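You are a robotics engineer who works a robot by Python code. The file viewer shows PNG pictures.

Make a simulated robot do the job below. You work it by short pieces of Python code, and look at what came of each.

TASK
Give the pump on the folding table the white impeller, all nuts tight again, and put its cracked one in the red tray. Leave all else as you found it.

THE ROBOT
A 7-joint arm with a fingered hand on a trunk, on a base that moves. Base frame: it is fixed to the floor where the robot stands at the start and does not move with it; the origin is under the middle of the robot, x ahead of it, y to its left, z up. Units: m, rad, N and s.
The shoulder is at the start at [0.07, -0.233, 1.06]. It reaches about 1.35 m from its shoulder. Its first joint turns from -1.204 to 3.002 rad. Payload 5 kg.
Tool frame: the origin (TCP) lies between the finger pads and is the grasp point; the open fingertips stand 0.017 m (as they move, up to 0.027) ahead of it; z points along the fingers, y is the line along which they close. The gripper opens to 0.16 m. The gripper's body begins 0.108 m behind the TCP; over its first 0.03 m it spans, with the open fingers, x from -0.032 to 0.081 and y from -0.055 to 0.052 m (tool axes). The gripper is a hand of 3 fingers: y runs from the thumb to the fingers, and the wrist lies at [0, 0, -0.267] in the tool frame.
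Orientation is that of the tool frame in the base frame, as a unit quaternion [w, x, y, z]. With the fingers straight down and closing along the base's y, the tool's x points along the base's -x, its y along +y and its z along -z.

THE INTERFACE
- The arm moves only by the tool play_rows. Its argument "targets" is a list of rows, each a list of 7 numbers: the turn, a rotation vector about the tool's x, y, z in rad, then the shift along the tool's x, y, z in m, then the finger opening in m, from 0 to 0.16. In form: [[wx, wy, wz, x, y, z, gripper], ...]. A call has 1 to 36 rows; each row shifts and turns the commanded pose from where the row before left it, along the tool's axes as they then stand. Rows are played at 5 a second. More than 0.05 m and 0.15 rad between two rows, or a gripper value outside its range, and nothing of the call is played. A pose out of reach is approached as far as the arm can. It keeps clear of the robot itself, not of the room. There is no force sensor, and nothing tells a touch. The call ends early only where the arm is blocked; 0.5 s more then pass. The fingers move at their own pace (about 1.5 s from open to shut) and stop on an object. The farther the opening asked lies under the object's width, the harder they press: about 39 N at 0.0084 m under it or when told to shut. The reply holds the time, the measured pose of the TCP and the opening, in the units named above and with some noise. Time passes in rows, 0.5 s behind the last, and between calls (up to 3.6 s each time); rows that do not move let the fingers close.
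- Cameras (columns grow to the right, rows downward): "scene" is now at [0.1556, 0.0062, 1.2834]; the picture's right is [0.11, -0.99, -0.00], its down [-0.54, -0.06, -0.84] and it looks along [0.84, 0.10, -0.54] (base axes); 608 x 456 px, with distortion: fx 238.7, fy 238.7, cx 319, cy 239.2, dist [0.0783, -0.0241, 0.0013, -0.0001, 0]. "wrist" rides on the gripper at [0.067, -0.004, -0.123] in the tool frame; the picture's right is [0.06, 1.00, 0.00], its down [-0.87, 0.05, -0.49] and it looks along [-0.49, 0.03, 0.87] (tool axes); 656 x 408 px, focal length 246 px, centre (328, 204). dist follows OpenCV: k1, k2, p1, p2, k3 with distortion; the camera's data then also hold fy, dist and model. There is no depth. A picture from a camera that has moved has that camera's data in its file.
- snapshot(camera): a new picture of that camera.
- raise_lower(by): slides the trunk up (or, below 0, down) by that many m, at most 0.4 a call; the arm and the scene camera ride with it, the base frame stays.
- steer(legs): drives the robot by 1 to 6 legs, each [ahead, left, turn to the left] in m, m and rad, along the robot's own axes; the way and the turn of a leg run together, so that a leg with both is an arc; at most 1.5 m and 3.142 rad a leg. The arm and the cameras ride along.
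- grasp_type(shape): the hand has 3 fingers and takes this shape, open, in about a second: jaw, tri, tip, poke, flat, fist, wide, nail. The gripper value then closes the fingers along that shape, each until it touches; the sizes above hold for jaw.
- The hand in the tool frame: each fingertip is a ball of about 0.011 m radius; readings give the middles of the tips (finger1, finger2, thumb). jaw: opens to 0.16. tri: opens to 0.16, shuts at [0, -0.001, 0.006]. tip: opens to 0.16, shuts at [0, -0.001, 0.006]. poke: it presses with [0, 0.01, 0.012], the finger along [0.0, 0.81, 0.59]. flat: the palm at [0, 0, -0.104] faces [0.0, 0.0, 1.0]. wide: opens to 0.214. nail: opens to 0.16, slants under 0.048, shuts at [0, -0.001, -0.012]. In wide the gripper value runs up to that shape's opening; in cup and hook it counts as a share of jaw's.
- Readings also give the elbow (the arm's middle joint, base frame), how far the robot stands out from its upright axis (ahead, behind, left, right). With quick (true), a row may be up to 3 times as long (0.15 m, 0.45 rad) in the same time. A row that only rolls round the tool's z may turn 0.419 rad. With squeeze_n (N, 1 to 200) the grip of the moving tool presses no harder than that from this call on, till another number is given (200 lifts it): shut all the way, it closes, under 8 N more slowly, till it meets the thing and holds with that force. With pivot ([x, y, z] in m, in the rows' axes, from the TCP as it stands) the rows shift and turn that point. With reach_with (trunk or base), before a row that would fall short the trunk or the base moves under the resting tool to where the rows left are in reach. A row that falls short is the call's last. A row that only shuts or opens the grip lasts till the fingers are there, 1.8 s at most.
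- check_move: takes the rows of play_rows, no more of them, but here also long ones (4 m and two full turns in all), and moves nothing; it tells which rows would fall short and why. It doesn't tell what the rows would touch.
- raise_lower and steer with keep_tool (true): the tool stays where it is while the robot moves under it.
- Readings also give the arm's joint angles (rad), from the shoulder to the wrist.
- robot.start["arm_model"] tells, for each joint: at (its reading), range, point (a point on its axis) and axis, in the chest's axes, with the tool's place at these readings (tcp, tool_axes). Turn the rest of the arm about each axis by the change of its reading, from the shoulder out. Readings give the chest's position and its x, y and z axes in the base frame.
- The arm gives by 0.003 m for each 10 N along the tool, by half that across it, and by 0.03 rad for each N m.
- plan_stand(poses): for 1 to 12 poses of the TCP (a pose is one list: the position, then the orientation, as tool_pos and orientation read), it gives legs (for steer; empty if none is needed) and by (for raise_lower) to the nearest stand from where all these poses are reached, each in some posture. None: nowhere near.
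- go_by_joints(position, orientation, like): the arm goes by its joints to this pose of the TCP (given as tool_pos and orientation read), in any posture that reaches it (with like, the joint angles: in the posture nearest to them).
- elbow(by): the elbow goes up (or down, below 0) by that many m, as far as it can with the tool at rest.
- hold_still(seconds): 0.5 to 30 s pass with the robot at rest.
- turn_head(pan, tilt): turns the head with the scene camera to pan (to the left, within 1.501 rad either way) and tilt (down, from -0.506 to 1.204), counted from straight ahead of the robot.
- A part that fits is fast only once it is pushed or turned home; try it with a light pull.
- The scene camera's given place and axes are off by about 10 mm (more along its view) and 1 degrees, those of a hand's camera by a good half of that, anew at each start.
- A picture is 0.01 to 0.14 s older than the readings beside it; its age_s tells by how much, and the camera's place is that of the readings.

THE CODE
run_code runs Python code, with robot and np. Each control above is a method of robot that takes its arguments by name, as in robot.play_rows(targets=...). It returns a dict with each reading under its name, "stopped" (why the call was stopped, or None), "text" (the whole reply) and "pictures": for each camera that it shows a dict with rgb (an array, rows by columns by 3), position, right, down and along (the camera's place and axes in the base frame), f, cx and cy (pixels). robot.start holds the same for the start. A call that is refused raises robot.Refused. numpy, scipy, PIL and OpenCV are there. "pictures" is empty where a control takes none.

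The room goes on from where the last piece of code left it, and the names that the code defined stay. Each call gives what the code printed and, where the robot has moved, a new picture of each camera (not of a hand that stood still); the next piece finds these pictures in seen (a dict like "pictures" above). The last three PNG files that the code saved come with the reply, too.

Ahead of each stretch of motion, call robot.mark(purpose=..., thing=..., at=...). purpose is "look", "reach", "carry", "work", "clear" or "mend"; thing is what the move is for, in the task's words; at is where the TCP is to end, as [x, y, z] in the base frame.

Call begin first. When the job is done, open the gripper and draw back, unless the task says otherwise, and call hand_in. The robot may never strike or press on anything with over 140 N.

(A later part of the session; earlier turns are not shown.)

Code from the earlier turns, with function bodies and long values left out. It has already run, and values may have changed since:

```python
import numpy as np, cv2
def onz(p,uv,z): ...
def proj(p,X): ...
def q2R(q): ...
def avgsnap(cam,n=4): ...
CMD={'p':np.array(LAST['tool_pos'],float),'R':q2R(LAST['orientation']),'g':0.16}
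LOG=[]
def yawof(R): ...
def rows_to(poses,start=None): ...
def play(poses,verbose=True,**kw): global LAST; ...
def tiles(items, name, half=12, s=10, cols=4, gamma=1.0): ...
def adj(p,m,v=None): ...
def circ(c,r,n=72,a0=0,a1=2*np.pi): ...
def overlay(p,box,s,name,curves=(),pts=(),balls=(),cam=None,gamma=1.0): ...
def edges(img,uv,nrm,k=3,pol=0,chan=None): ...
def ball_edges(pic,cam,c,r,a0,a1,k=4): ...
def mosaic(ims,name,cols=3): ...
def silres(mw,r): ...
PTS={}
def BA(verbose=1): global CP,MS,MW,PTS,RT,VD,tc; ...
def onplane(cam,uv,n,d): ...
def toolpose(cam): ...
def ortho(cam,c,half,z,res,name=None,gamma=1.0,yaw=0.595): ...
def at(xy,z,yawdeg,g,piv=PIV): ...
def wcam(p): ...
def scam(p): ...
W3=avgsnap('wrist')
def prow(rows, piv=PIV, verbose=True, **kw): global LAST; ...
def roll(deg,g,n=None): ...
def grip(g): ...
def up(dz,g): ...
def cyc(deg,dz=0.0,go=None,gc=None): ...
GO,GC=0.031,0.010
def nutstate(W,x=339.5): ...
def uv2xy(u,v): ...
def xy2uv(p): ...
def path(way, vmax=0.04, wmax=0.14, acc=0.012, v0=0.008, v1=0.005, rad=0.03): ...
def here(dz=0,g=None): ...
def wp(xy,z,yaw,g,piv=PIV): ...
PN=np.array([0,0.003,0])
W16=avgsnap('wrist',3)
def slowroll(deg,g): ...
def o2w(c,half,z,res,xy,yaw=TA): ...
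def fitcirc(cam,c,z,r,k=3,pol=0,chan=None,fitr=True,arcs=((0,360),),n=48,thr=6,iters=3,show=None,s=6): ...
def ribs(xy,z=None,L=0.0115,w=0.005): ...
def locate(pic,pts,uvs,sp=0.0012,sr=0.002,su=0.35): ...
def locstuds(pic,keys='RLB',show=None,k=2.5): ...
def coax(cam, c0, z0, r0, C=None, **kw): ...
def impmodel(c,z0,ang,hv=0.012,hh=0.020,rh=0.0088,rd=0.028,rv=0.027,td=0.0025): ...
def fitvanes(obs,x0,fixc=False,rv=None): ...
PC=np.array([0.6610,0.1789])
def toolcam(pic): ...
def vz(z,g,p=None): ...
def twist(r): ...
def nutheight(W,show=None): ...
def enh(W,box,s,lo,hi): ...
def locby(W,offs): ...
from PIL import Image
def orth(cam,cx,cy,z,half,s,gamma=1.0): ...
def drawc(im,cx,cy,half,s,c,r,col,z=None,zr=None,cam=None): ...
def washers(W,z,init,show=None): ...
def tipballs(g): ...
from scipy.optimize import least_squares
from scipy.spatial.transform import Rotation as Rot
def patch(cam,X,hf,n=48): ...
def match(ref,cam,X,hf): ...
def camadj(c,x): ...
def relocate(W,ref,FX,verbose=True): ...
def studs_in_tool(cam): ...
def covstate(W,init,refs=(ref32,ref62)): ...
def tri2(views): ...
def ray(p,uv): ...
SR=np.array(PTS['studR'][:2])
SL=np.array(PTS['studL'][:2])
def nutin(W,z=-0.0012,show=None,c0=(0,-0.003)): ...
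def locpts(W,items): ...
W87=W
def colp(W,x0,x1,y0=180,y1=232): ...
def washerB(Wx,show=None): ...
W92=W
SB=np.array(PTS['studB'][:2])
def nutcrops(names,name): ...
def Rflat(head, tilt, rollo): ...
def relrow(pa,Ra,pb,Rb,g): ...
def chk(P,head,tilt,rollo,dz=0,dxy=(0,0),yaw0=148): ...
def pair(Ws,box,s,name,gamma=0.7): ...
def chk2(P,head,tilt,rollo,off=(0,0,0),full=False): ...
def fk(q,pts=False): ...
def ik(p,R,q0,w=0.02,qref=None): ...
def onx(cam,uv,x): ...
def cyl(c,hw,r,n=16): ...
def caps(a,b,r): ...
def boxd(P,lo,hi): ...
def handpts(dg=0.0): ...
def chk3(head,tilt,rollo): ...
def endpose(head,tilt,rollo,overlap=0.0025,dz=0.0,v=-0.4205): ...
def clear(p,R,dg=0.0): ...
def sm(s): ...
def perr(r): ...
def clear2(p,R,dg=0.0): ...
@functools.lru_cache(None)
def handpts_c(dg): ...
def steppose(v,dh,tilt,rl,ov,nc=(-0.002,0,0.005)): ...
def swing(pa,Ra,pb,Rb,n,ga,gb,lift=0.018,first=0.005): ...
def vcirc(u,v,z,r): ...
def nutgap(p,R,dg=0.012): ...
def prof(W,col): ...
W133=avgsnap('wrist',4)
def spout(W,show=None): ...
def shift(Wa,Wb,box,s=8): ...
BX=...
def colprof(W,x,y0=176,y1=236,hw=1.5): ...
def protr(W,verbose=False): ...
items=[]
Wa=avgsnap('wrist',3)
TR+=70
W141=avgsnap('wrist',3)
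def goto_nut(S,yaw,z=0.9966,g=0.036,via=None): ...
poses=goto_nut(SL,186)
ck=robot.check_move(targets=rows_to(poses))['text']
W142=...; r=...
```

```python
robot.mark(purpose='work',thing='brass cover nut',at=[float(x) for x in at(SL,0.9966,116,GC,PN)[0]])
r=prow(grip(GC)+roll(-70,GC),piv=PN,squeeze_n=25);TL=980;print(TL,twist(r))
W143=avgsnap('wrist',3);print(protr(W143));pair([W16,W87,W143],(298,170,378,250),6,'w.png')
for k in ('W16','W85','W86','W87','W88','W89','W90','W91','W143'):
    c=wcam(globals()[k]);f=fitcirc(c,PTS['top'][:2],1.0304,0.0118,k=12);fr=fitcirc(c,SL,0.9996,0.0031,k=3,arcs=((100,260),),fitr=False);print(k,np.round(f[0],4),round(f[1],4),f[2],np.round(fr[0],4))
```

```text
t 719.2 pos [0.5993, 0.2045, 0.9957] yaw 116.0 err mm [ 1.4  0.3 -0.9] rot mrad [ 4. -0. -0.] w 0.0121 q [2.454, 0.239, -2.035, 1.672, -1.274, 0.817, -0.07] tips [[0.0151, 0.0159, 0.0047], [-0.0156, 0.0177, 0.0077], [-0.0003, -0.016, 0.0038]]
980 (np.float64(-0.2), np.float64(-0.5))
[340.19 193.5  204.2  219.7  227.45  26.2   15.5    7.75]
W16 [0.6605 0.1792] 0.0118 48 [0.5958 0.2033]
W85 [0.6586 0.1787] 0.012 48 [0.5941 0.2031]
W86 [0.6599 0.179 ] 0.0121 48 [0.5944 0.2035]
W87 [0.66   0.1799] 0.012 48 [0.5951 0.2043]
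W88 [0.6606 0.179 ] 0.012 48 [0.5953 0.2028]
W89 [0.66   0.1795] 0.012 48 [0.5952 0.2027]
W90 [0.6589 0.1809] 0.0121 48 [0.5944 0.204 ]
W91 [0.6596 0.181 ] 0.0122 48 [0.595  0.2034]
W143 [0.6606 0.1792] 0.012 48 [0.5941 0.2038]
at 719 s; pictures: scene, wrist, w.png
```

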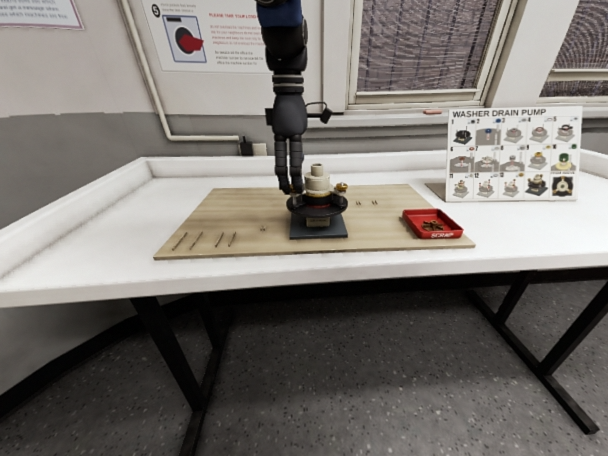

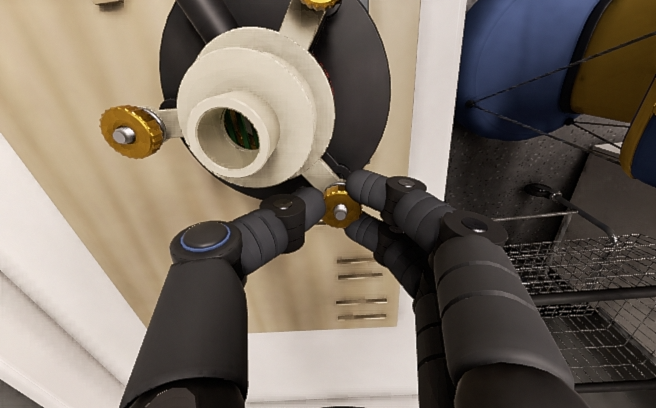

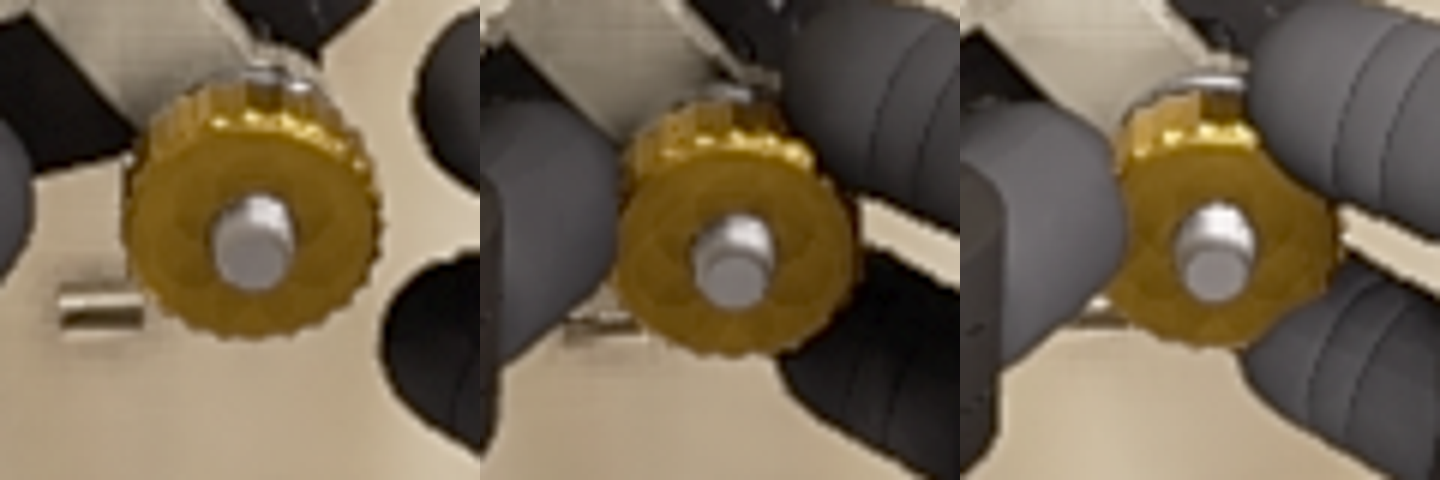

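```python
for k in ('W16','W17','W23','W24'):
    if k in globals():
        tp,Rt=toolpose(wcam(globals()[k]));print(k,np.round(tp,4),round(np.degrees(yawof(Rt))))
pair([W16,W143],(90,0,410,240),2,'a.png',gamma=1.0)
c=wcam(W16);print(c['position'])
sh=[]
for nm,z,r_,arcs in (('spin',1.0304,0.0118,((0,360),)),('spout',1.0304,0.0155,((0,360),)),('body',1.006,0.0325,((0,360),)),('flange',0.977,0.045,((150,300),))):
    print(nm,fitcirc(c,PC,z,r_,k=6,arcs=arcs,show=sh))
mosaic(sh,'b.png')
```

```text
W16 [0.5982 0.2064 0.9931] 118
W17 [0.5941 0.2067 0.9937] -174
W23 [0.7167 0.2202 0.995 ] -169
W24 [0.7149 0.2197 0.9952] -100
[0.6408 0.1414 1.1239]
spin (array([0.6605, 0.1792]), np.float64(0.011769066457965226), 48, 8.399354928170268e-05)
spout (array([0.6608, 0.1793]), np.float64(0.015490595895683072), 47, 0.0002915180096590333)
body (array([0.6608, 0.1794]), np.float64(0.03171755104342462), 48, 0.00019998231337766542)
flange (array([0.6604, 0.1789]), np.float64(0.04117336178175435), 19, 8.019892234757686e-05)
at 719 s; pictures: a.png, b.png
```

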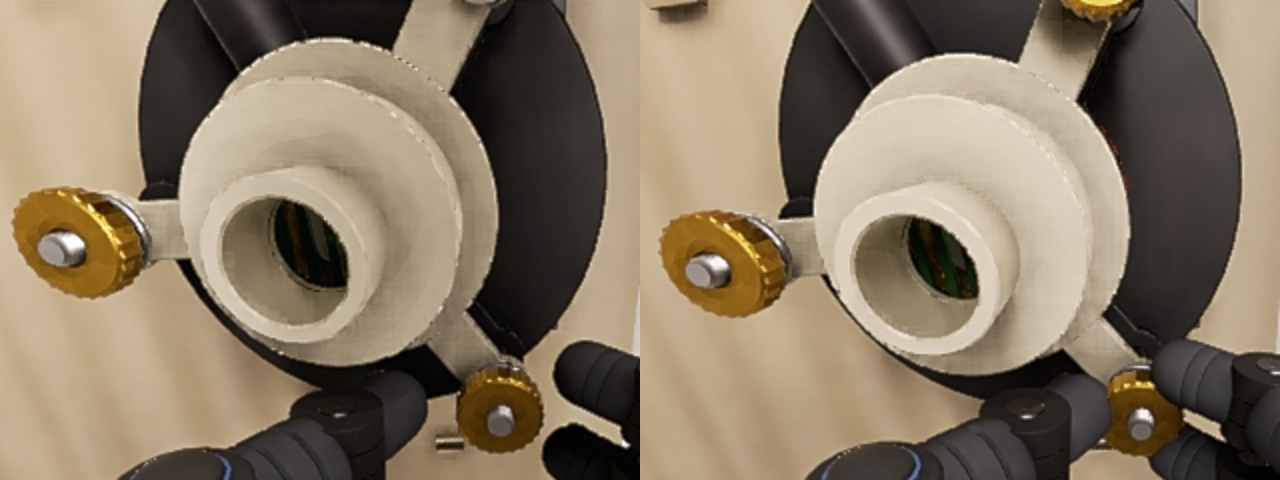

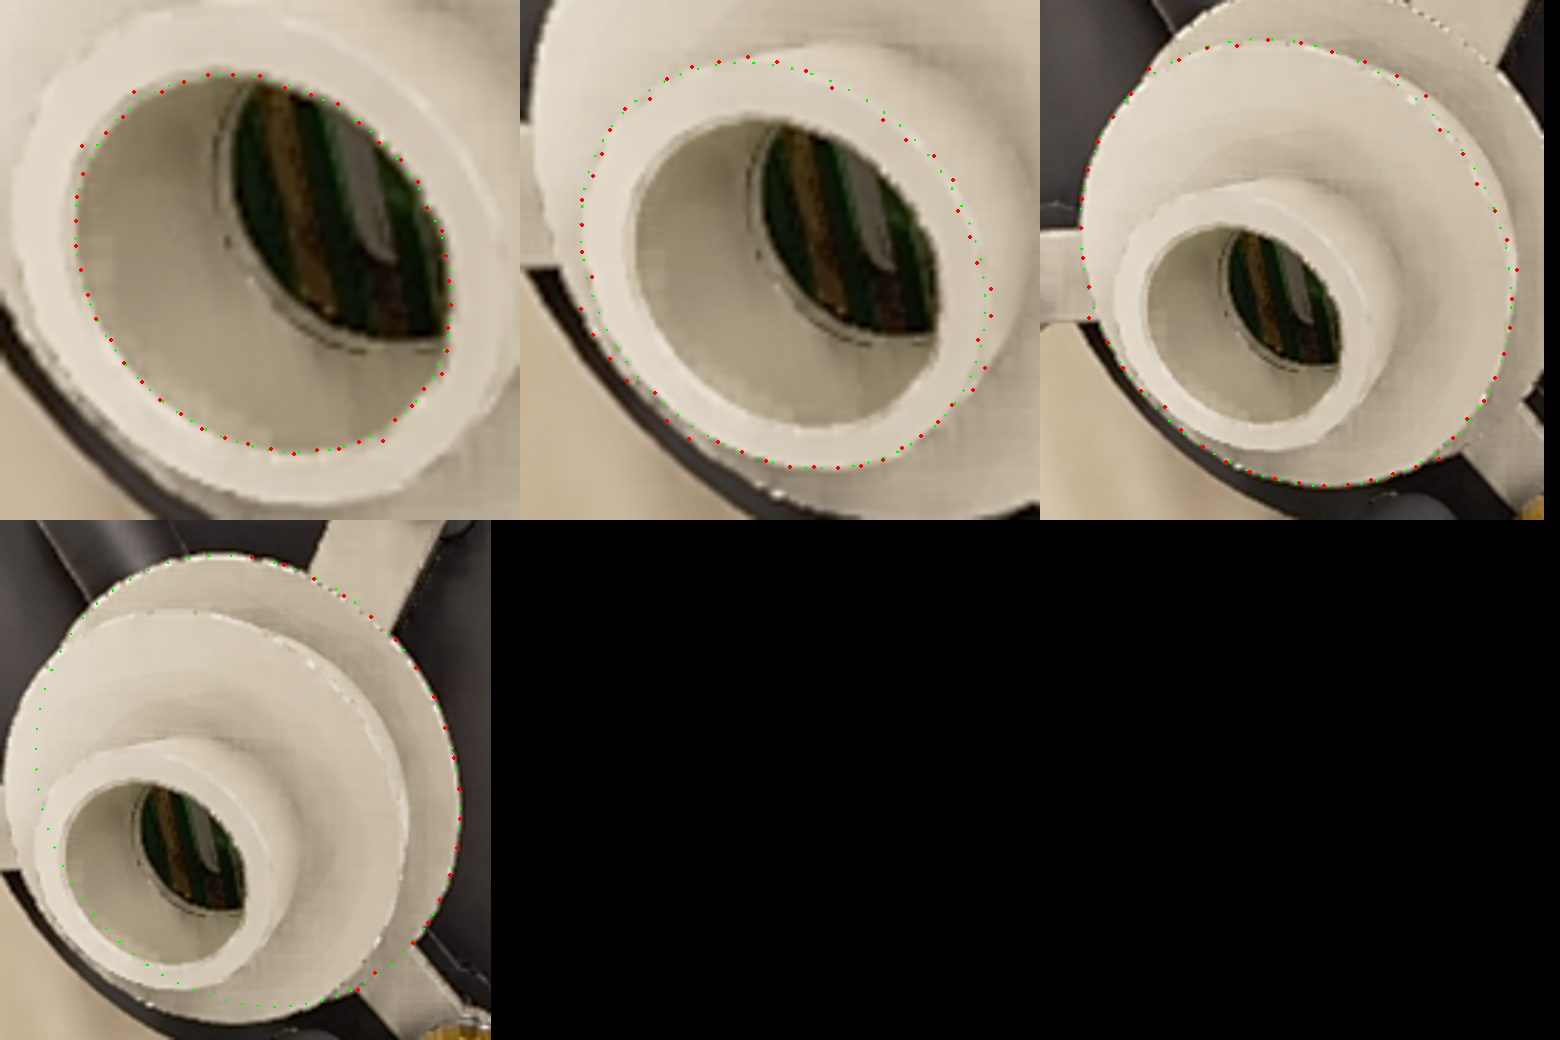

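```python
CIR=[(1.0304,0.01177,(0,360),64),(1.006,0.0317,(0,360),90),(0.977,0.0412,(0,360),120)]
def coverfit(W,show=None,x0=None):
    c=wcam(W);C0=np.r_[0.6606,0.1792,0.977];cp=c['position']
    def pts(x,dt=0):
        Rm=Rot.from_rotvec([x[3],x[4],0]).as_matrix();out=[]
        for z,r_,(a,b),n in CIR:
            t=np.radians(np.linspace(a,b,n,endpoint=False))+dt
            out.append(C0+x[:3]+np.c_[r_*np.cos(t),r_*np.sin(t),np.full(n,z-0.977)]@Rm.T)
        return np.vstack(out)
    X=pts(np.zeros(5));lab=np.concatenate([np.full(cc[3],i) for i,cc in enumerate(CIR)])
    ok=np.ones(len(X),bool)
    for (z,r_) in ((1.006,0.034),(1.0304,0.017),(1.018,0.017)):
        s=(z-X[:,2])/(cp[2]-X[:,2]);Y=X+(cp-X)*s[:,None]
        ok&=~((X[:,2]<z-0.002)&(np.linalg.norm(Y[:,:2]-C0[:2],axis=1)<r_))
    ang=np.degrees(np.arctan2(X[:,1]-C0[1],X[:,0]-C0[0]))
    for ea in (-90,35,160): ok&=~((lab==2)&(np.abs((ang-ea+180)%360-180)<20))
    x=np.zeros(5)
    f0=fitcirc(c,PTS['top'][:2],1.0304,0.0118,k=12);x[:2]=f0[0]-C0[:2]
    for k in (3,2,1.5):
        uv=proj(c,pts(x));tg=proj(c,pts(x,0.01))-uv;nr=np.c_[tg[:,1],-tg[:,0]];nr/=np.linalg.norm(nr,axis=1)[:,None]
        ins=ok&(uv[:,0]>5)&(uv[:,0]<650)&(uv[:,1]>5)&(uv[:,1]<402)
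        e,st=edges(c['rgb'],uv[ins],nr[ins],k,0,None);g=st>np.where(lab[ins]==0,8,25)
        idx=np.where(ins)[0][g];e=e[g]
        f=lambda x:np.sum((proj(c,pts(x)[idx])-e)*nr[idx],1)
        s=least_squares(f,x,loss='cauchy',f_scale=0.25,x_scale=[1e-3]*3+[1e-2]*2);x=s.x
    if show is not None:
        uv=proj(c,pts(x));box=(int(max(0,uv[:,0].min()-8)),int(max(0,uv[:,1].min()-8)),int(uv[:,0].max()+8),int(uv[:,1].max()+8))
        im=overlay(c,box,3,None,[pts(x)[idx]]);show.append(im)
    return np.round(x*1000,1),[int((lab[idx]==i).sum()) for i in range(3)],round(float(np.median(np.abs(s.fun))),2)
sh=[]
for k in ('W16','W85','W86','W87','W88','W89','W90','W91','W143','W17','W84','W92','W142','W23','W98','W99','W24','W97'):
    try: print(k,coverfit(globals()[k],sh if k in('W16','W143','W142') else None))
    except Exception as e: print(k,e)
mosaic(sh,'a.png')
```

```text
W16 (array([-0. , -0.4,  0.4, -3.9, -3.4]), [64, 51, 39], 0.2)
W85 (array([-2.2, -1.1,  1.2, -0.5, -2.5]), [64, 50, 39], 0.21)
W86 (array([-1.4, -1.4,  3. ,  1.2, -1.3]), [64, 48, 39], 0.21)
W87 (array([-0.9, -0.4,  2. , -3.3, -4.2]), [64, 51, 39], 0.28)
W88 (array([ 0. , -0.8,  1.3, -0.3, -8.6]), [64, 45, 39], 0.21)
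W89 (array([ -0.1,  -0.8,   1.8,  -4.7, -19.1]), [64, 47, 39], 0.22)
W90 (array([ -1. ,   0.1,   2.7,  -7.8, -27. ]), [64, 44, 38], 0.21)
W91 (array([  0.1,  -0.5,   3.6, -13.9, -37.7]), [64, 52, 39], 0.2)
W143 (array([-0.3, -0.7,  2. ,  3.5, -2.1]), [64, 39, 39], 0.2)
W17 (array([ 0. ,  0.3,  1. ,  5.9, -5.5]), [64, 52, 37], 0.29)
W84 (array([-0.4,  0.9,  1.5,  7.8, -2.3]), [64, 50, 38], 0.35)
W92 (array([ 1.3,  1.5,  1. ,  9.1, -9.5]), [64, 50, 31], 0.22)
W142 (array([ 1.7,  0.8,  0.2, 14.2, -5. ]), [64, 59, 33], 0.25)
W23 (array([ 0.6, -0.7,  0.5, -4.8, 15.6]), [64, 58, 24], 0.29)
W98 (array([ 0.5,  0.1,  1.2,  2.4, 11.1]), [64, 31, 28], 0.28)
W99 (array([ 0.8,  1.2,  1.9, -1.2, 10.1]), [64, 43, 26], 0.29)
W24 (array([ 0.8,  2.1,  1.4, -1.7,  2.7]), [41, 18, 32], 0.2)
W97 (array([ 2.7,  1.9,  1.5, -6. ,  1. ]), [42, 18, 30], 0.22)
at 719 s; pictures: a.png
```

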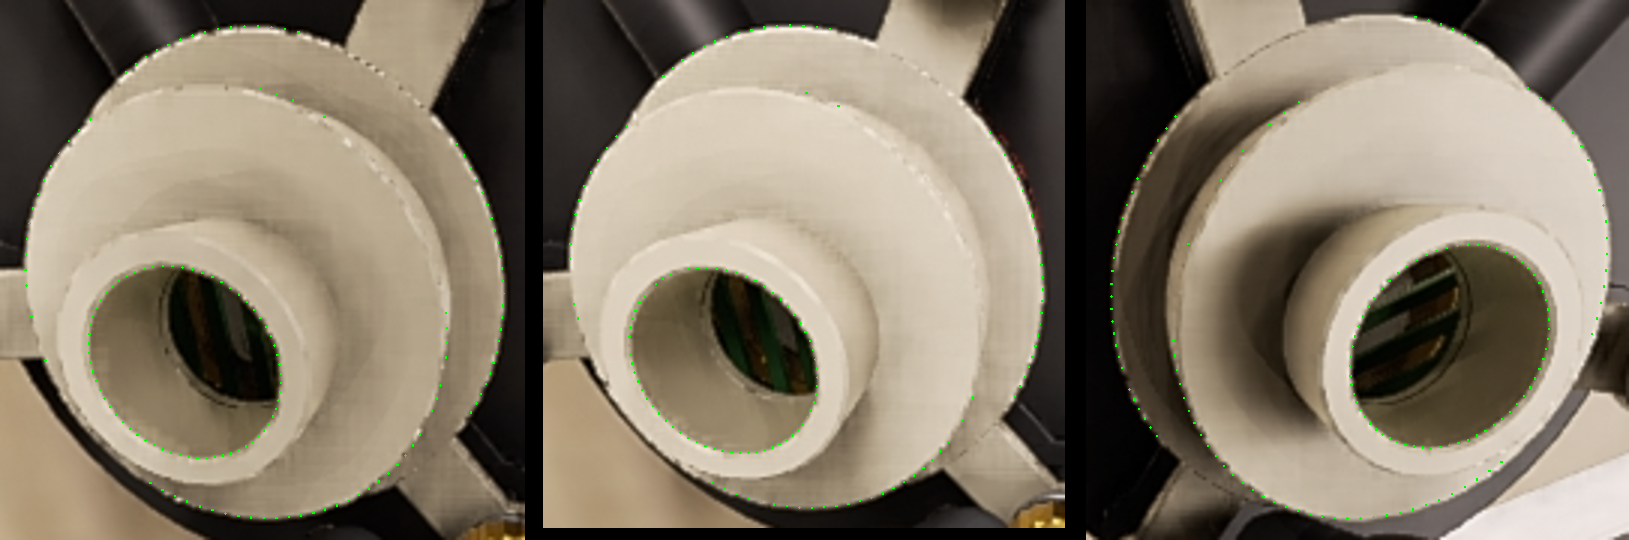

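```python
r=prow(grip(GO)+roll(70,GO)+grip(GC),piv=PN,squeeze_n=28);print(twist(r))
Ws=[avgsnap('wrist',3)]
r=prow(roll(-70,GC),piv=PN,squeeze_n=28);TL+=70;print(TL,twist(r))
W144=avgsnap('wrist',6);print(protr(W144),coverfit(W144),coverfit(Ws[0]))
pair([W143,W144],(310,175,370,235),12,'w.png')
```

```text
t 722.3 pos [0.5942, 0.2082, 0.9953] yaw -174.0 err mm [-0.7  2.3 -1.3] rot mrad [ 6. -4. -1.] w 0.0174 q [2.552, 0.188, -2.183, 1.7, -1.072, 0.892, -1.208] tips [[0.0154, 0.0175, 0.0058], [-0.0149, 0.0195, 0.0062], [-0.0002, -0.0194, 0.0043]]
(np.float64(-0.7), np.float64(-0.6))
t 723.5 pos [0.5981, 0.2039, 0.9943] yaw 116.0 err mm [ 0.2 -0.3 -2.3] rot mrad [ 4. -5. -0.] w 0.0168 q [2.45, 0.241, -2.028, 1.676, -1.283, 0.808, -0.07] tips [[0.0157, 0.0165, 0.0053], [-0.0149, 0.0195, 0.0062], [-0.0002, -0.0194, 0.0043]]
1050 (np.float64(-0.2), np.float64(-0.3))
[339.73 194.3  204.55 220.6  228.35  26.3   16.05   7.75] (array([-0.7, -1. ,  1.6,  5.1, -2.2]), [64, 41, 39], 0.27) (array([ 1.3,  2.1,  1.1, 16.2, -8.3]), [64, 54, 38], 0.24)
at 723 s; pictures: scene, wrist, w.png
```

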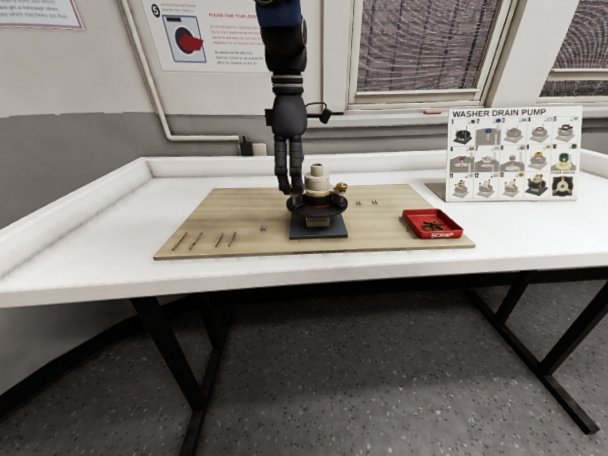

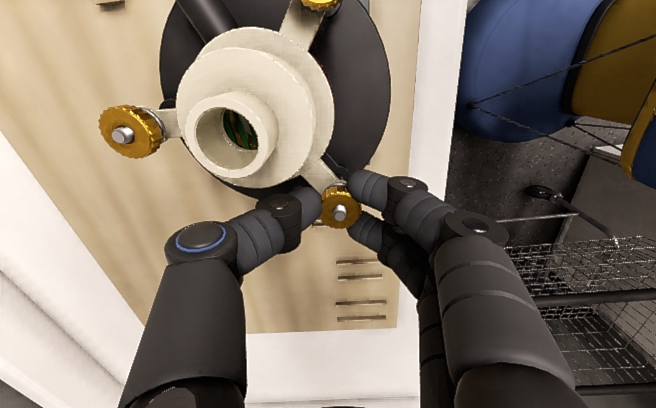

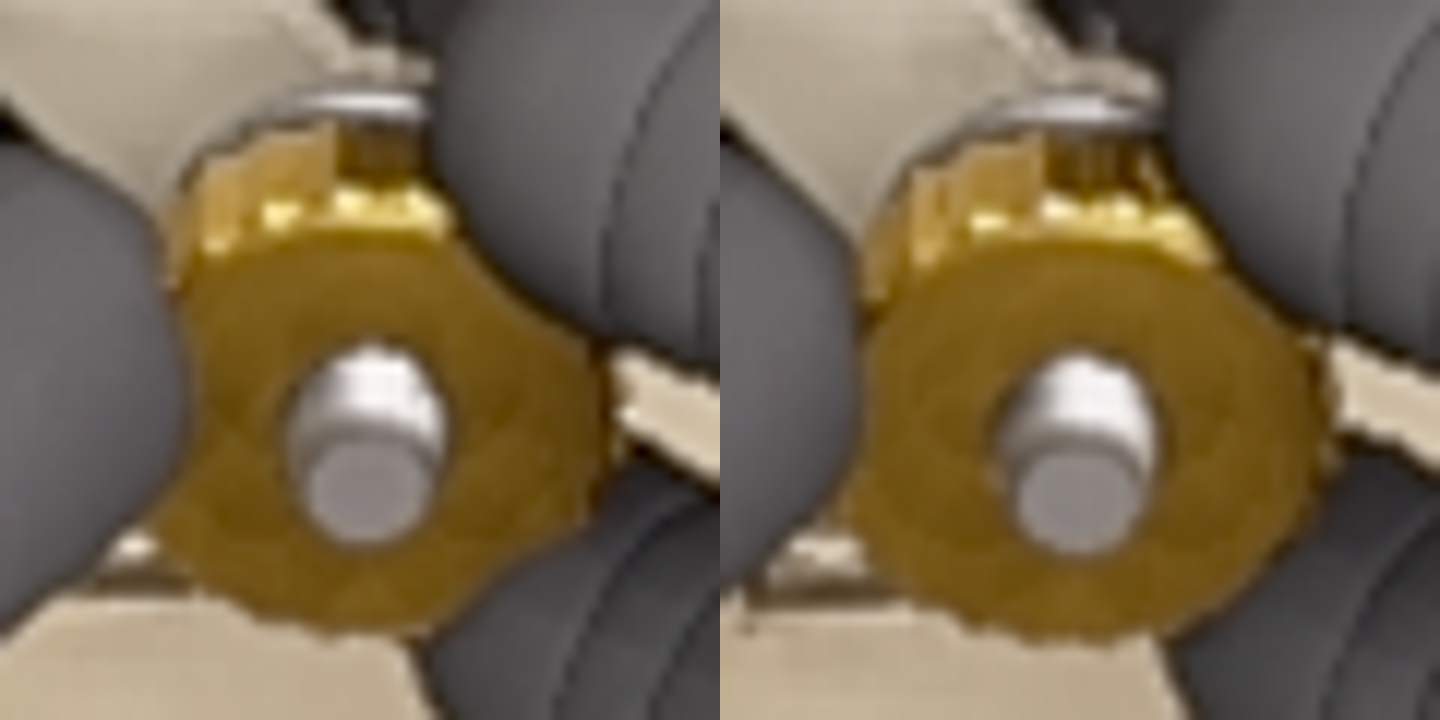

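```python
for i,(cm,rr) in enumerate(LOG):
    p,R,g=cm
    if p[2]<1.01 and np.linalg.norm(p[:2]-PC[:2])<0.09 and abs(R[2,2])>0.99 and g<0.02 and rr['t']>230:
        ft=np.array(rr['fingertips'])
        q=np.array(rr['joint angles']) if 'joint angles' in rr else None
        print(i,rr['t'],np.round(p,4),round(np.degrees(yawof(R))),g,rr['gripper_width'],'tw',np.round(Rot.from_matrix(q2R(rr['orientation'])@R.T).as_rotvec()[2]*1000,1),'y',ft[:,1],'x',ft[:,0])
print(rr.keys())
```

```text
55 248.7 [0.6605 0.1763 0.9854] 5 0.008 0.0151 tw -1.2 y [ 0.0164  0.0176 -0.018 ] x [ 0.0152 -0.0152 -0.0004]
56 251.8 [0.6573 0.1785 0.9854] -75 0.008 0.0137 tw -0.8 y [ 0.0169  0.0178 -0.0176] x [ 0.0149 -0.0155 -0.0003]
57 257.5 [0.6585 0.1768 0.9868] -35 0.008 0.0142 tw -2.9 y [ 0.0184  0.0178 -0.0188] x [ 0.0145 -0.0158  0.    ]
58 261.1 [0.6573 0.1785 0.9898] -75 0.008 0.0128 tw 2.0 y [ 0.0184  0.0172 -0.018 ] x [ 0.0145 -0.0152  0.0005]
59 267.0 [0.6585 0.1768 0.988 ] -35 0.008 0.015 tw -1.0 y [ 0.0184  0.0172 -0.0197] x [ 0.0145 -0.0152 -0.0001]
60 270.8 [0.6573 0.1785 0.993 ] -75 0.008 0.0147 tw 2.0 y [ 0.0169  0.0176 -0.0187] x [ 0.0147 -0.0149  0.0006]
61 276.6 [0.6585 0.1768 0.9895] -35 0.008 0.0158 tw -0.4 y [ 0.0163  0.0167 -0.0185] x [ 0.0151 -0.0151  0.0004]
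62 278.9 [0.6627 0.181  0.9945] 125 0.008 0.0153 tw -0.5 y [ 0.0163  0.0167 -0.0185] x [ 0.0151 -0.0151  0.0004]
67 289.2 [0.6635 0.1806 0.9695] 125 0.017 0.0165 tw -0.5 y [ 0.0137  0.0154 -0.0192] x [ 0.0149 -0.0148  0.0004]
68 290.3 [0.6635 0.1806 0.9695] 125 0.0 0.003 tw -0.5 y [ 0.0095  0.0098 -0.0181] x [ 0.0145 -0.0153  0.0002]
69 291.7 [0.6635 0.1806 0.984 ] 125 0.0 0.0025 tw -0.5 y [ 0.0095  0.0113 -0.015 ] x [ 0.0145 -0.015   0.0003]
82 316.9 [0.6639 0.1802 0.999 ] 125 0.0 0.0025 tw 1.3 y [ 0.0098  0.0103 -0.0151] x [ 0.0148 -0.0153  0.0003]
83 318.2 [0.6639 0.1802 0.986 ] 125 0.0 0.0025 tw 1.3 y [ 0.0098  0.0103 -0.0151] x [ 0.0148 -0.0153  0.0003]
84 319.6 [0.6639 0.1802 0.972 ] 125 0.0 0.0018 tw -0.5 y [ 0.0097  0.0103 -0.0143] x [ 0.0149 -0.0153  0.0001]
88 329.7 [0.6638 0.1806 1.009 ] 125 0.008 0.0164 tw -0.5 y [ 0.017   0.0187 -0.019 ] x [ 0.015  -0.0153 -0.001 ]
89 330.9 [0.6629 0.1797 0.994 ] 125 0.008 0.0164 tw -0.5 y [ 0.017   0.0187 -0.019 ] x [ 0.015  -0.0153 -0.001 ]
90 331.8 [0.6629 0.1797 0.9865] 125 0.008 0.0164 tw -0.5 y [ 0.017   0.0176 -0.019 ] x [ 0.015  -0.0152 -0.001 ]
91 334.2 [0.6588 0.1756 0.9859] -35 0.008 0.0165 tw 3.4 y [ 0.017   0.0176 -0.0178] x [ 0.015  -0.0152 -0.0004]
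92 339.8 [0.6576 0.1773 0.9859] -75 0.008 0.0142 tw -8.0 y [ 0.0186  0.0174 -0.0186] x [ 0.0145 -0.0147 -0.0002]
93 343.4 [0.6588 0.1756 0.9849] -35 0.008 0.0148 tw -6.7 y [ 0.0186  0.016  -0.0182] x [ 0.0145 -0.0145  0.0006]
94 349.3 [0.6576 0.1773 0.9859] -75 0.008 0.016 tw -2.4 y [ 0.0186  0.016  -0.0201] x [ 0.0145 -0.0145 -0.0005]
95 353.1 [0.6588 0.1756 0.9849] -35 0.008 0.0158 tw -4.8 y [ 0.0186  0.0171 -0.0176] x [ 0.0145 -0.0153  0.0001]
96 358.8 [0.6576 0.1773 0.9859] -75 0.008 0.0204 tw -0.8 y [ 0.0203  0.0171 -0.02  ] x [ 0.0152 -0.0153 -0.0001]
97 360.7 [0.6624 0.1804 0.9859] 141 0.008 0.0184 tw -4.6 y [ 0.0177  0.0154 -0.0175] x [ 0.0147 -0.0153 -0.0005]
98 362.1 [0.6635 0.1776 0.9859] 81 0.008 0.0185 tw -4.3 y [ 0.0177  0.0154 -0.0175] x [ 0.0147 -0.0153 -0.0005]
99 363.5 [0.6616 0.1752 0.9859] 21 0.008 0.0188 tw -2.3 y [ 0.0185  0.0154 -0.0175] x [ 0.0152 -0.0153 -0.0005]
100 365.0 [0.6588 0.1756 0.9859] -35 0.008 0.0183 tw -4.8 y [ 0.0183  0.0154 -0.0175] x [ 0.0151 -0.0153 -0.0005]
101 369.3 [0.6627 0.1801 0.9871] 133 0.008 0.016 tw -0.5 y [ 0.0164  0.0177 -0.0192] x [ 0.0154 -0.0151  0.0004]
102 370.6 [0.6635 0.1782 0.9871] 93 0.008 0.0156 tw -2.8 y [ 0.0159  0.0187 -0.0168] x [ 0.0141 -0.0147 -0.0004]
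103 371.7 [0.6629 0.1762 0.9871] 53 0.008 0.0145 tw 6.7 y [ 0.0149  0.0191 -0.0168] x [ 0.0151 -0.0146 -0.0004]
104 372.9 [0.6621 0.1755 0.9871] 33 0.008 0.0135 tw 6.2 y [ 0.0122  0.0201 -0.0168] x [ 0.0139 -0.0152 -0.0004]
139 447.7 [0.595  0.2051 0.999 ] -174 0.01 0.0182 tw -0.7 y [ 0.0177  0.0183 -0.0199] x [ 0.0148 -0.0151  0.    ]
140 458.9 [0.598  0.2034 0.9975] 116 0.01 0.0162 tw -7.4 y [ 0.0183  0.0191 -0.0194] x [ 0.0152 -0.0154  0.0007]
141 473.4 [0.598  0.2034 0.9975] 116 0.01 0.0155 tw -7.4 y [ 0.0169  0.0191 -0.0198] x [ 0.015  -0.0154  0.0004]
142 488.7 [0.598  0.2034 0.9975] 116 0.01 0.019 tw -9.1 y [ 0.0155  0.0194 -0.0199] x [ 0.0152 -0.0148  0.0004]
143 492.8 [0.598  0.2034 0.996 ] 116 0.01 0.0158 tw -2.9 y [ 0.0192  0.0208 -0.0193] x [ 0.0154 -0.0146 -0.0003]
144 497.0 [0.598  0.2034 0.996 ] 116 0.01 0.0158 tw -7.4 y [ 0.0192  0.0184 -0.0193] x [ 0.0154 -0.0154 -0.0003]
145 501.1 [0.598  0.2034 0.996 ] 116 0.01 0.0174 tw -4.6 y [ 0.0185  0.0195 -0.0195] x [ 0.0151 -0.0146  0.0001]
146 504.9 [0.598  0.2034 0.996 ] 116 0.01 0.0174 tw -4.6 y [ 0.0169  0.0189 -0.0195] x [ 0.0142 -0.0148  0.0001]
147 508.5 [0.5968 0.2048 0.996 ] 151 0.01 0.0199 tw -1.3 y [ 0.017   0.018  -0.0205] x [ 0.0151 -0.0143  0.0002]
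148 509.6 [0.598  0.2034 0.996 ] 116 0.01 0.0191 tw -4.6 y [ 0.017   0.0188 -0.0185] x [ 0.0151 -0.0149 -0.0002]
149 520.9 [0.595  0.2051 0.996 ] -174 0.01 0.0181 tw 1.3 y [ 0.0179  0.0185 -0.0206] x [ 0.0151 -0.0147  0.0009]
156 534.2 [0.7139 0.2202 0.998 ] -100 0.01 0.0183 tw -2.4 y [ 0.019   0.0198 -0.0193] x [ 0.0154 -0.0145  0.0001]
157 545.8 [0.7163 0.2226 0.9968] -170 0.01 0.0191 tw -6.4 y [ 0.019   0.0186 -0.0193] x [ 0.0154 -0.0148  0.0001]
158 560.5 [0.7163 0.2226 0.9968] -170 0.01 0.0215 tw -2.3 y [ 0.019   0.0186 -0.0194] x [ 0.0154 -0.0148 -0.0003]
159 574.9 [0.7163 0.2226 0.9958] -170 0.01 0.0166 tw -0.3 y [ 0.0157  0.0206 -0.0187] x [ 0.0151 -0.0148 -0.0001]
188 644.9 [0.6617 0.1066 1.0075] 95 0.0 0.0142 tw -3.8 y [ 0.0154  0.0171 -0.022 ] x [ 0.0147 -0.0144  0.    ]
189 646.0 [0.6621 0.1064 0.997 ] 95 0.0 0.0142 tw -1.0 y [ 0.0154  0.0171 -0.022 ] x [ 0.0147 -0.0144  0.    ]
192 664.2 [0.6631 0.1078 0.997 ] 65 0.01 0.0171 tw -5.6 y [ 0.0196  0.0183 -0.0198] x [ 0.0145 -0.0145 -0.0001]
193 678.9 [0.6631 0.1078 0.9962] 65 0.01 0.0197 tw -7.3 y [ 0.0182  0.0183 -0.0204] x [ 0.0149 -0.0145  0.0002]
194 683.1 [0.6631 0.1078 0.9962] 65 0.01 0.0199 tw -10.1 y [ 0.019   0.0189 -0.0189] x [ 0.0154 -0.0154  0.0002]
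195 687.3 [0.6631 0.1078 0.9962] 65 0.01 0.0174 tw -5.6 y [ 0.0177  0.0164 -0.0205] x [ 0.0152 -0.0149 -0.0001]
196 691.1 [0.6631 0.1078 0.9962] 65 0.01 0.0157 tw -7.3 y [ 0.0151  0.0164 -0.017 ] x [ 0.0151 -0.0149 -0.0002]
197 694.7 [0.6631 0.1078 0.9962] 65 0.01 0.0171 tw -8.4 y [ 0.0178  0.0189 -0.0192] x [ 0.015  -0.0153  0.0005]
198 699.1 [0.6631 0.1078 0.9962] 65 0.01 0.0205 tw -10.1 y [ 0.0181  0.018  -0.0191] x [ 0.0153 -0.0146  0.0001]
199 703.2 [0.6631 0.1078 0.9971] 65 0.01 0.0171 tw -12.8 y [ 0.0186  0.0177 -0.0192] x [ 0.0155 -0.015   0.    ]
200 707.5 [0.6631 0.1078 0.9971] 65 0.01 0.0193 tw -10.1 y [ 0.0181  0.0194 -0.0192] x [ 0.0142 -0.015   0.    ]
201 710.8 [0.6625 0.1112 0.9971] 135 0.01 0.0202 tw -7.6 y [ 0.0176  0.0177 -0.0201] x [ 0.0155 -0.0156  0.0001]
202 711.9 [0.6631 0.1078 0.9971] 65 0.01 0.0186 tw -2.8 y [ 0.0166  0.0197 -0.0193] x [ 0.0149 -0.015   0.0002]
204 719.2 [0.5979 0.2042 0.9966] 116 0.01 0.0121 tw -0.2 y [ 0.0159  0.0177 -0.016 ] x [ 0.0151 -0.0156 -0.0003]
205 722.3 [0.5949 0.2059 0.9966] -174 0.01 0.0174 tw -0.7 y [ 0.0175  0.0195 -0.0194] x [ 0.0154 -0.0149 -0.0002]
206 723.5 [0.5979 0.2042 0.9966] 116 0.01 0.0168 tw -0.2 y [ 0.0165  0.0195 -0.0194] x [ 0.0157 -0.0149 -0.0002]
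dict_keys(['stopped', 'text', 't', 'tool_pos', 'orientation', 'gripper_width', 'shape', 'fingertips', 'joint angles', 'elbow', "joints allow a turn about the tool's z of", 'trunk travel left (down, up)', 'robot x, y, heading', 'stands out', 'chest position', 'chest axes', 'head pan, tilt'])
at 723 s; pictures: none, as the robot has not moved
```

```python
def rectify(W,S,z,half=0.02,px=0.0001,cam=None):
    c=cam or wcam(W);n=int(2*half/px)
    gx,gy=np.meshgrid(S[0]-half+px*np.arange(n),S[1]+half-px*np.arange(n))
    uv=proj(c,np.c_[gx.ravel(),gy.ravel(),np.full(n*n,z)]).astype(np.float32)
    return cv2.remap(np.asarray(W['rgb']).astype(np.uint8),uv[:,0].reshape(n,n),uv[:,1].reshape(n,n),cv2.INTER_CUBIC)
def nuth(W,S,show=None,g0=None):
    c=wcam(W);cp=c['position'];away=np.degrees(np.arctan2(S[1]-cp[1],S[0]-cp[0]))
    t=fitcirc(c,S if g0 is None else g0,0.9996,0.0031,k=3,arcs=((away-70,away+70),),fitr=False,n=72,chan=(0,0,1),pol=-1,show=show)
    nfar=fitcirc(c,t[0],0.9935,0.0135,k=3,arcs=((away-75,away-20),(away+20,away+75)),fitr=False,n=120,show=show)
    d=nfar[0]-t[0];e=(t[0]-cp[:2]);L=np.linalg.norm(e);e/=L;tan=L/(cp[2]-0.9935)
    return round(float(d@e/tan*1000),2),round(float(np.cross(e,d)*1000),2),round(float(np.degrees(np.arctan(tan))))
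ims=[]
for k in ('W16','W143','W144','W3','W133','W141'):
    sh=[];print(k,nuth(globals()[k],SB,sh));ims.append(Image.fromarray(rectify(globals()[k],SB,0.9935)))
mosaic(ims,'a.png')
```

```text
W16 (-0.28, -0.03, 40)
W143 (0.17, -0.06, 41)
W144 (0.19, -0.14, 41)
W3 (0.28, 0.14, 57)
W133 (0.52, -0.0, 57)
W141 (0.67, 0.17, 57)
at 723 s; pictures: a.png
```

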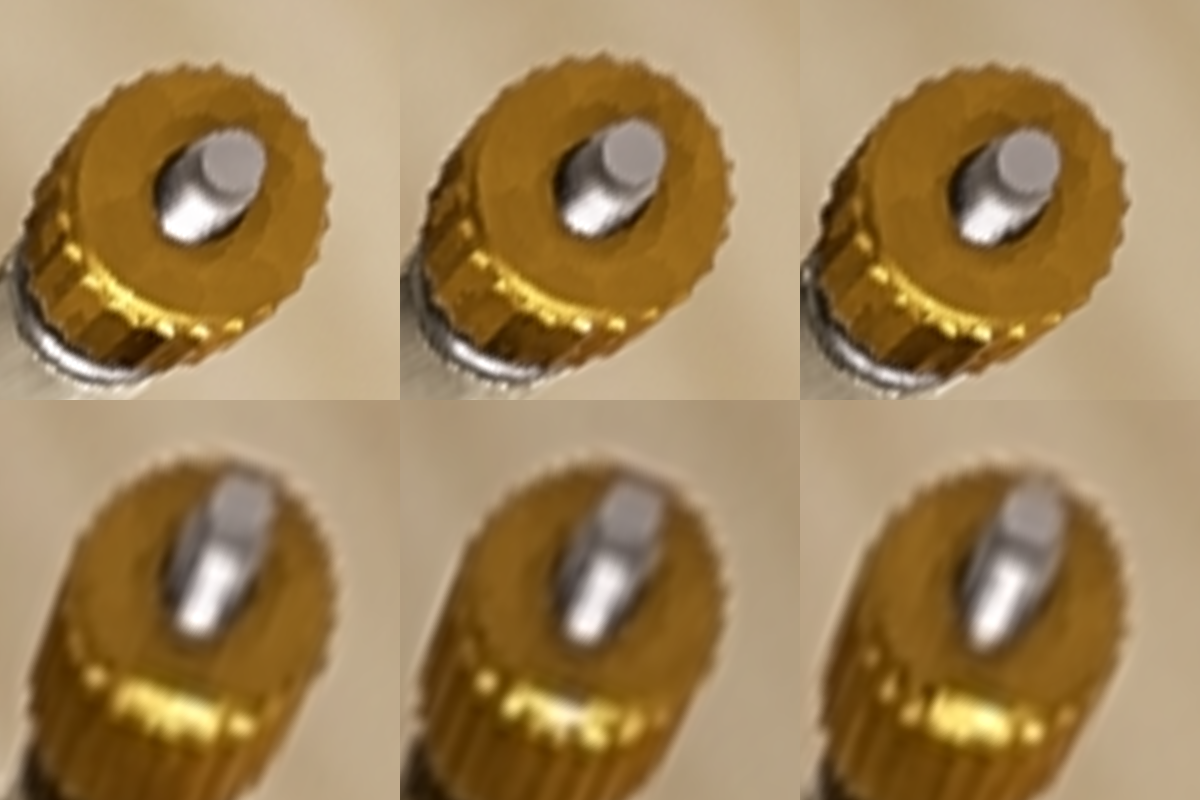

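```python
def nuth2(W,S,z_t=0.9996,show=None,arc=35):
    c=wcam(W);cp=c['position'];away=np.degrees(np.arctan2(S[1]-cp[1],S[0]-cp[0]))
    t=fitcirc(c,S,0.9996,0.0031,k=3,arcs=((away-70,away+70),),fitr=False,n=72,chan=(0,0,1),pol=-1,show=show)
    e=(t[0]-cp[:2]);L=np.linalg.norm(e);e/=L;tan=L/(cp[2]-0.9935)
    # radial positions of the far rim about the tip
    a=np.radians(np.linspace(away-arc+8,away+arc-18,40));E=np.c_[np.cos(a),np.sin(a),0*a];C=np.r_[t[0],0.9935]
    uv=proj(c,C+0.0135*E);nr=proj(c,C+0.0136*E)-uv;nr/=np.linalg.norm(nr,axis=1)[:,None]
    ee,st=edges(c['rgb'],uv,nr,2.5,0,(1,0,-1));Q=np.array([onz(c,u,0.9935)[:2] for u in ee[st>6]])
    rr=np.linalg.norm(Q-t[0],axis=1)-0.0135
    return round(float(np.median(rr)/tan*1000),2),len(Q)
ims=[]
for k in ('W16','W87','W88','W89','W91','W143','W144','W17','W92','W142'):
    print(k,nuth2(globals()[k],SL));ims.append(Image.fromarray(rectify(globals()[k],SL,0.9935)))
for k in ('W3','W133','W136','W137','W138','W139','W140','W141'): print(k,nuth2(globals()[k],SR))
for k in ('W127','W128','W130','W131'): print(k,nuth(globals()[k],SL),nuth(globals()[k],SB))
print('R from L',nuth(W142,SR),nuth(Ws[0],SR))
mosaic([ims[0],ims[5],ims[6],ims[7],ims[8],ims[9]],'a.png')
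```

```text
W16 (-1.44, 34)
W87 (-1.55, 27)
W88 (-1.54, 26)
W89 (-2.05, 21)
W91 (-1.95, 19)
W143 (-1.56, 40)
W144 (-1.52, 40)
W17 (-1.03, 40)
W92 (-1.02, 40)
W142 (-0.92, 40)
W3 (-0.66, 39)
W133 (2.08, 37)
W136 (0.39, 35)
W137 (0.52, 36)
W138 (-0.39, 37)
W139 (-0.2, 38)
W140 (-0.32, 40)
W141 (-0.19, 38)
W127 (0.32, 0.01, 54) (0.45, 0.16, 55)
W128 (-0.1, 0.12, 51) (0.11, 0.08, 51)
W130 (0.33, 0.04, 55) (0.44, -0.11, 56)
W131 (0.13, -0.13, 49) (-0.11, 0.09, 50)
R from L (-0.67, -0.45, 40) (-0.78, -0.47, 41)
at 723 s; pictures: a.png
```

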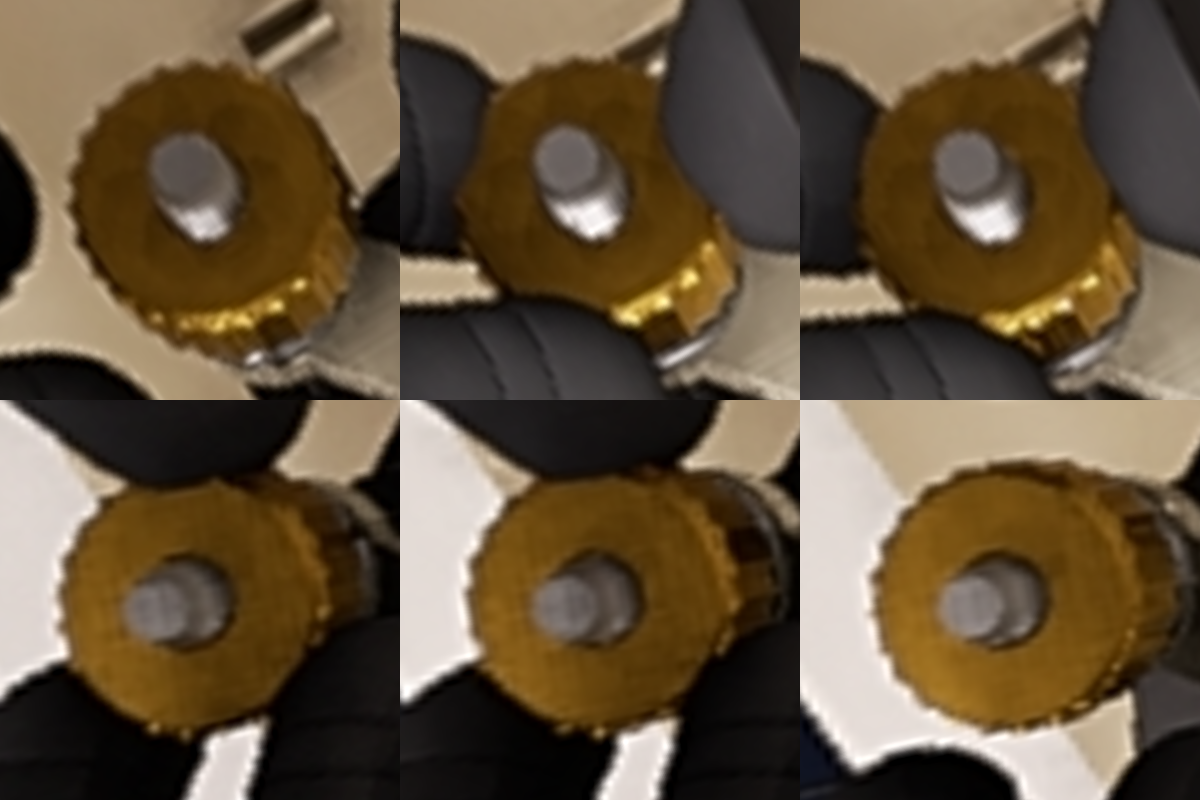

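```python
robot.mark(purpose='mend',thing='brass cover nut',at=[float(x) for x in at(SL,0.9966,151,GC,PN)[0]])
r=prow(roll(35,GC),piv=PN,squeeze_n=32);print(twist(r))
W145=avgsnap('wrist',4);print(coverfit(W145))
def goto_nut(S,yaw,z=0.9968,g=0.036,purpose='reach'):
    p0,y0,_=here();pb=at(S,z,yaw,g,PN)[0]
    robot.mark(purpose=purpose,thing='brass cover nut',at=[float(x) for x in pb])
    mid=(p0+pb)/2;o=mid[:2]-PC[:2];mid=np.r_[mid[:2]+o/np.linalg.norm(o)*0.012,1.072]
    way=[(p0,y0,g),(np.r_[p0[:2],1.03],y0+0.04*(yaw-y0),g),(np.r_[p0[:2]*0.85+pb[:2]*0.15,1.066],y0+0.2*(yaw-y0),g),(mid,y0+0.5*(yaw-y0),g),(np.r_[p0[:2]*0.12+pb[:2]*0.88,1.064],y0+0.85*(yaw-y0),g),(np.r_[pb[:2],1.03],yaw,g),(pb,yaw,g)]
    return [(p0,CMD['R'].copy(),g)]+path(way,vmax=0.035,wmax=0.145,acc=0.009,v0=0.006,v1=0.003,rad=0.02)
poses=goto_nut(SR,65,purpose='mend')
ck=robot.check_move(targets=rows_to(poses))['text'];print(len(poses),ck)
if ck.startswith('every'):
    r=play(poses,squeeze_n=32);print(twist(r))
    W146=avgsnap('wrist',4);print(protr(W146),nuth2(W146,SR),nuth(W146,SB));pair([W3,W141,W146],(298,170,378,250),6,'w.png')
```

```text
t 724.3 pos [0.5979, 0.2065, 0.9952] yaw 150.5 err mm [ 1.2  1.  -1.4] rot mrad [ -1.  -2. -10.] w 0.0163 q [2.52, 0.202, -2.14, 1.686, -1.143, 0.874, -0.627] tips [[0.0151, 0.0165, 0.0062], [-0.0154, 0.0194, 0.0058], [0.0006, -0.0179, 0.0041]]
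(np.float64(-9.5), np.float64(-8.2))
(array([ 0.5, -0.8,  1.6, -0.3, -3.1]), [64, 48, 5], 0.24)
17 every row is in reach
fingertips at the last pose, as now bent (base frame): [[0.642, 0.102, 0.99], [0.653, 0.13, 0.99], [0.68, 0.101, 0.992]]
t 729.1 pos [0.6641, 0.109, 0.9963] yaw 64.8 err mm [ 1.   1.2 -0.5] rot mrad [-4. -0. -3.] w 0.0372 q [2.541, 0.37, -2.185, 1.765, -1.229, 0.827, 0.721] tips [[0.0148, 0.0286, 0.0063], [-0.0154, 0.0293, 0.0058], [0.0006, -0.0304, 0.0054]]
(np.float64(-2.8), np.float64(-2.2))
[338.91 190.55 201.45 217.45 225.45  26.9   16.     8.  ] (-0.46, 40) (0.52, 0.04, 57)
at 729 s; pictures: scene, wrist, w.png
```

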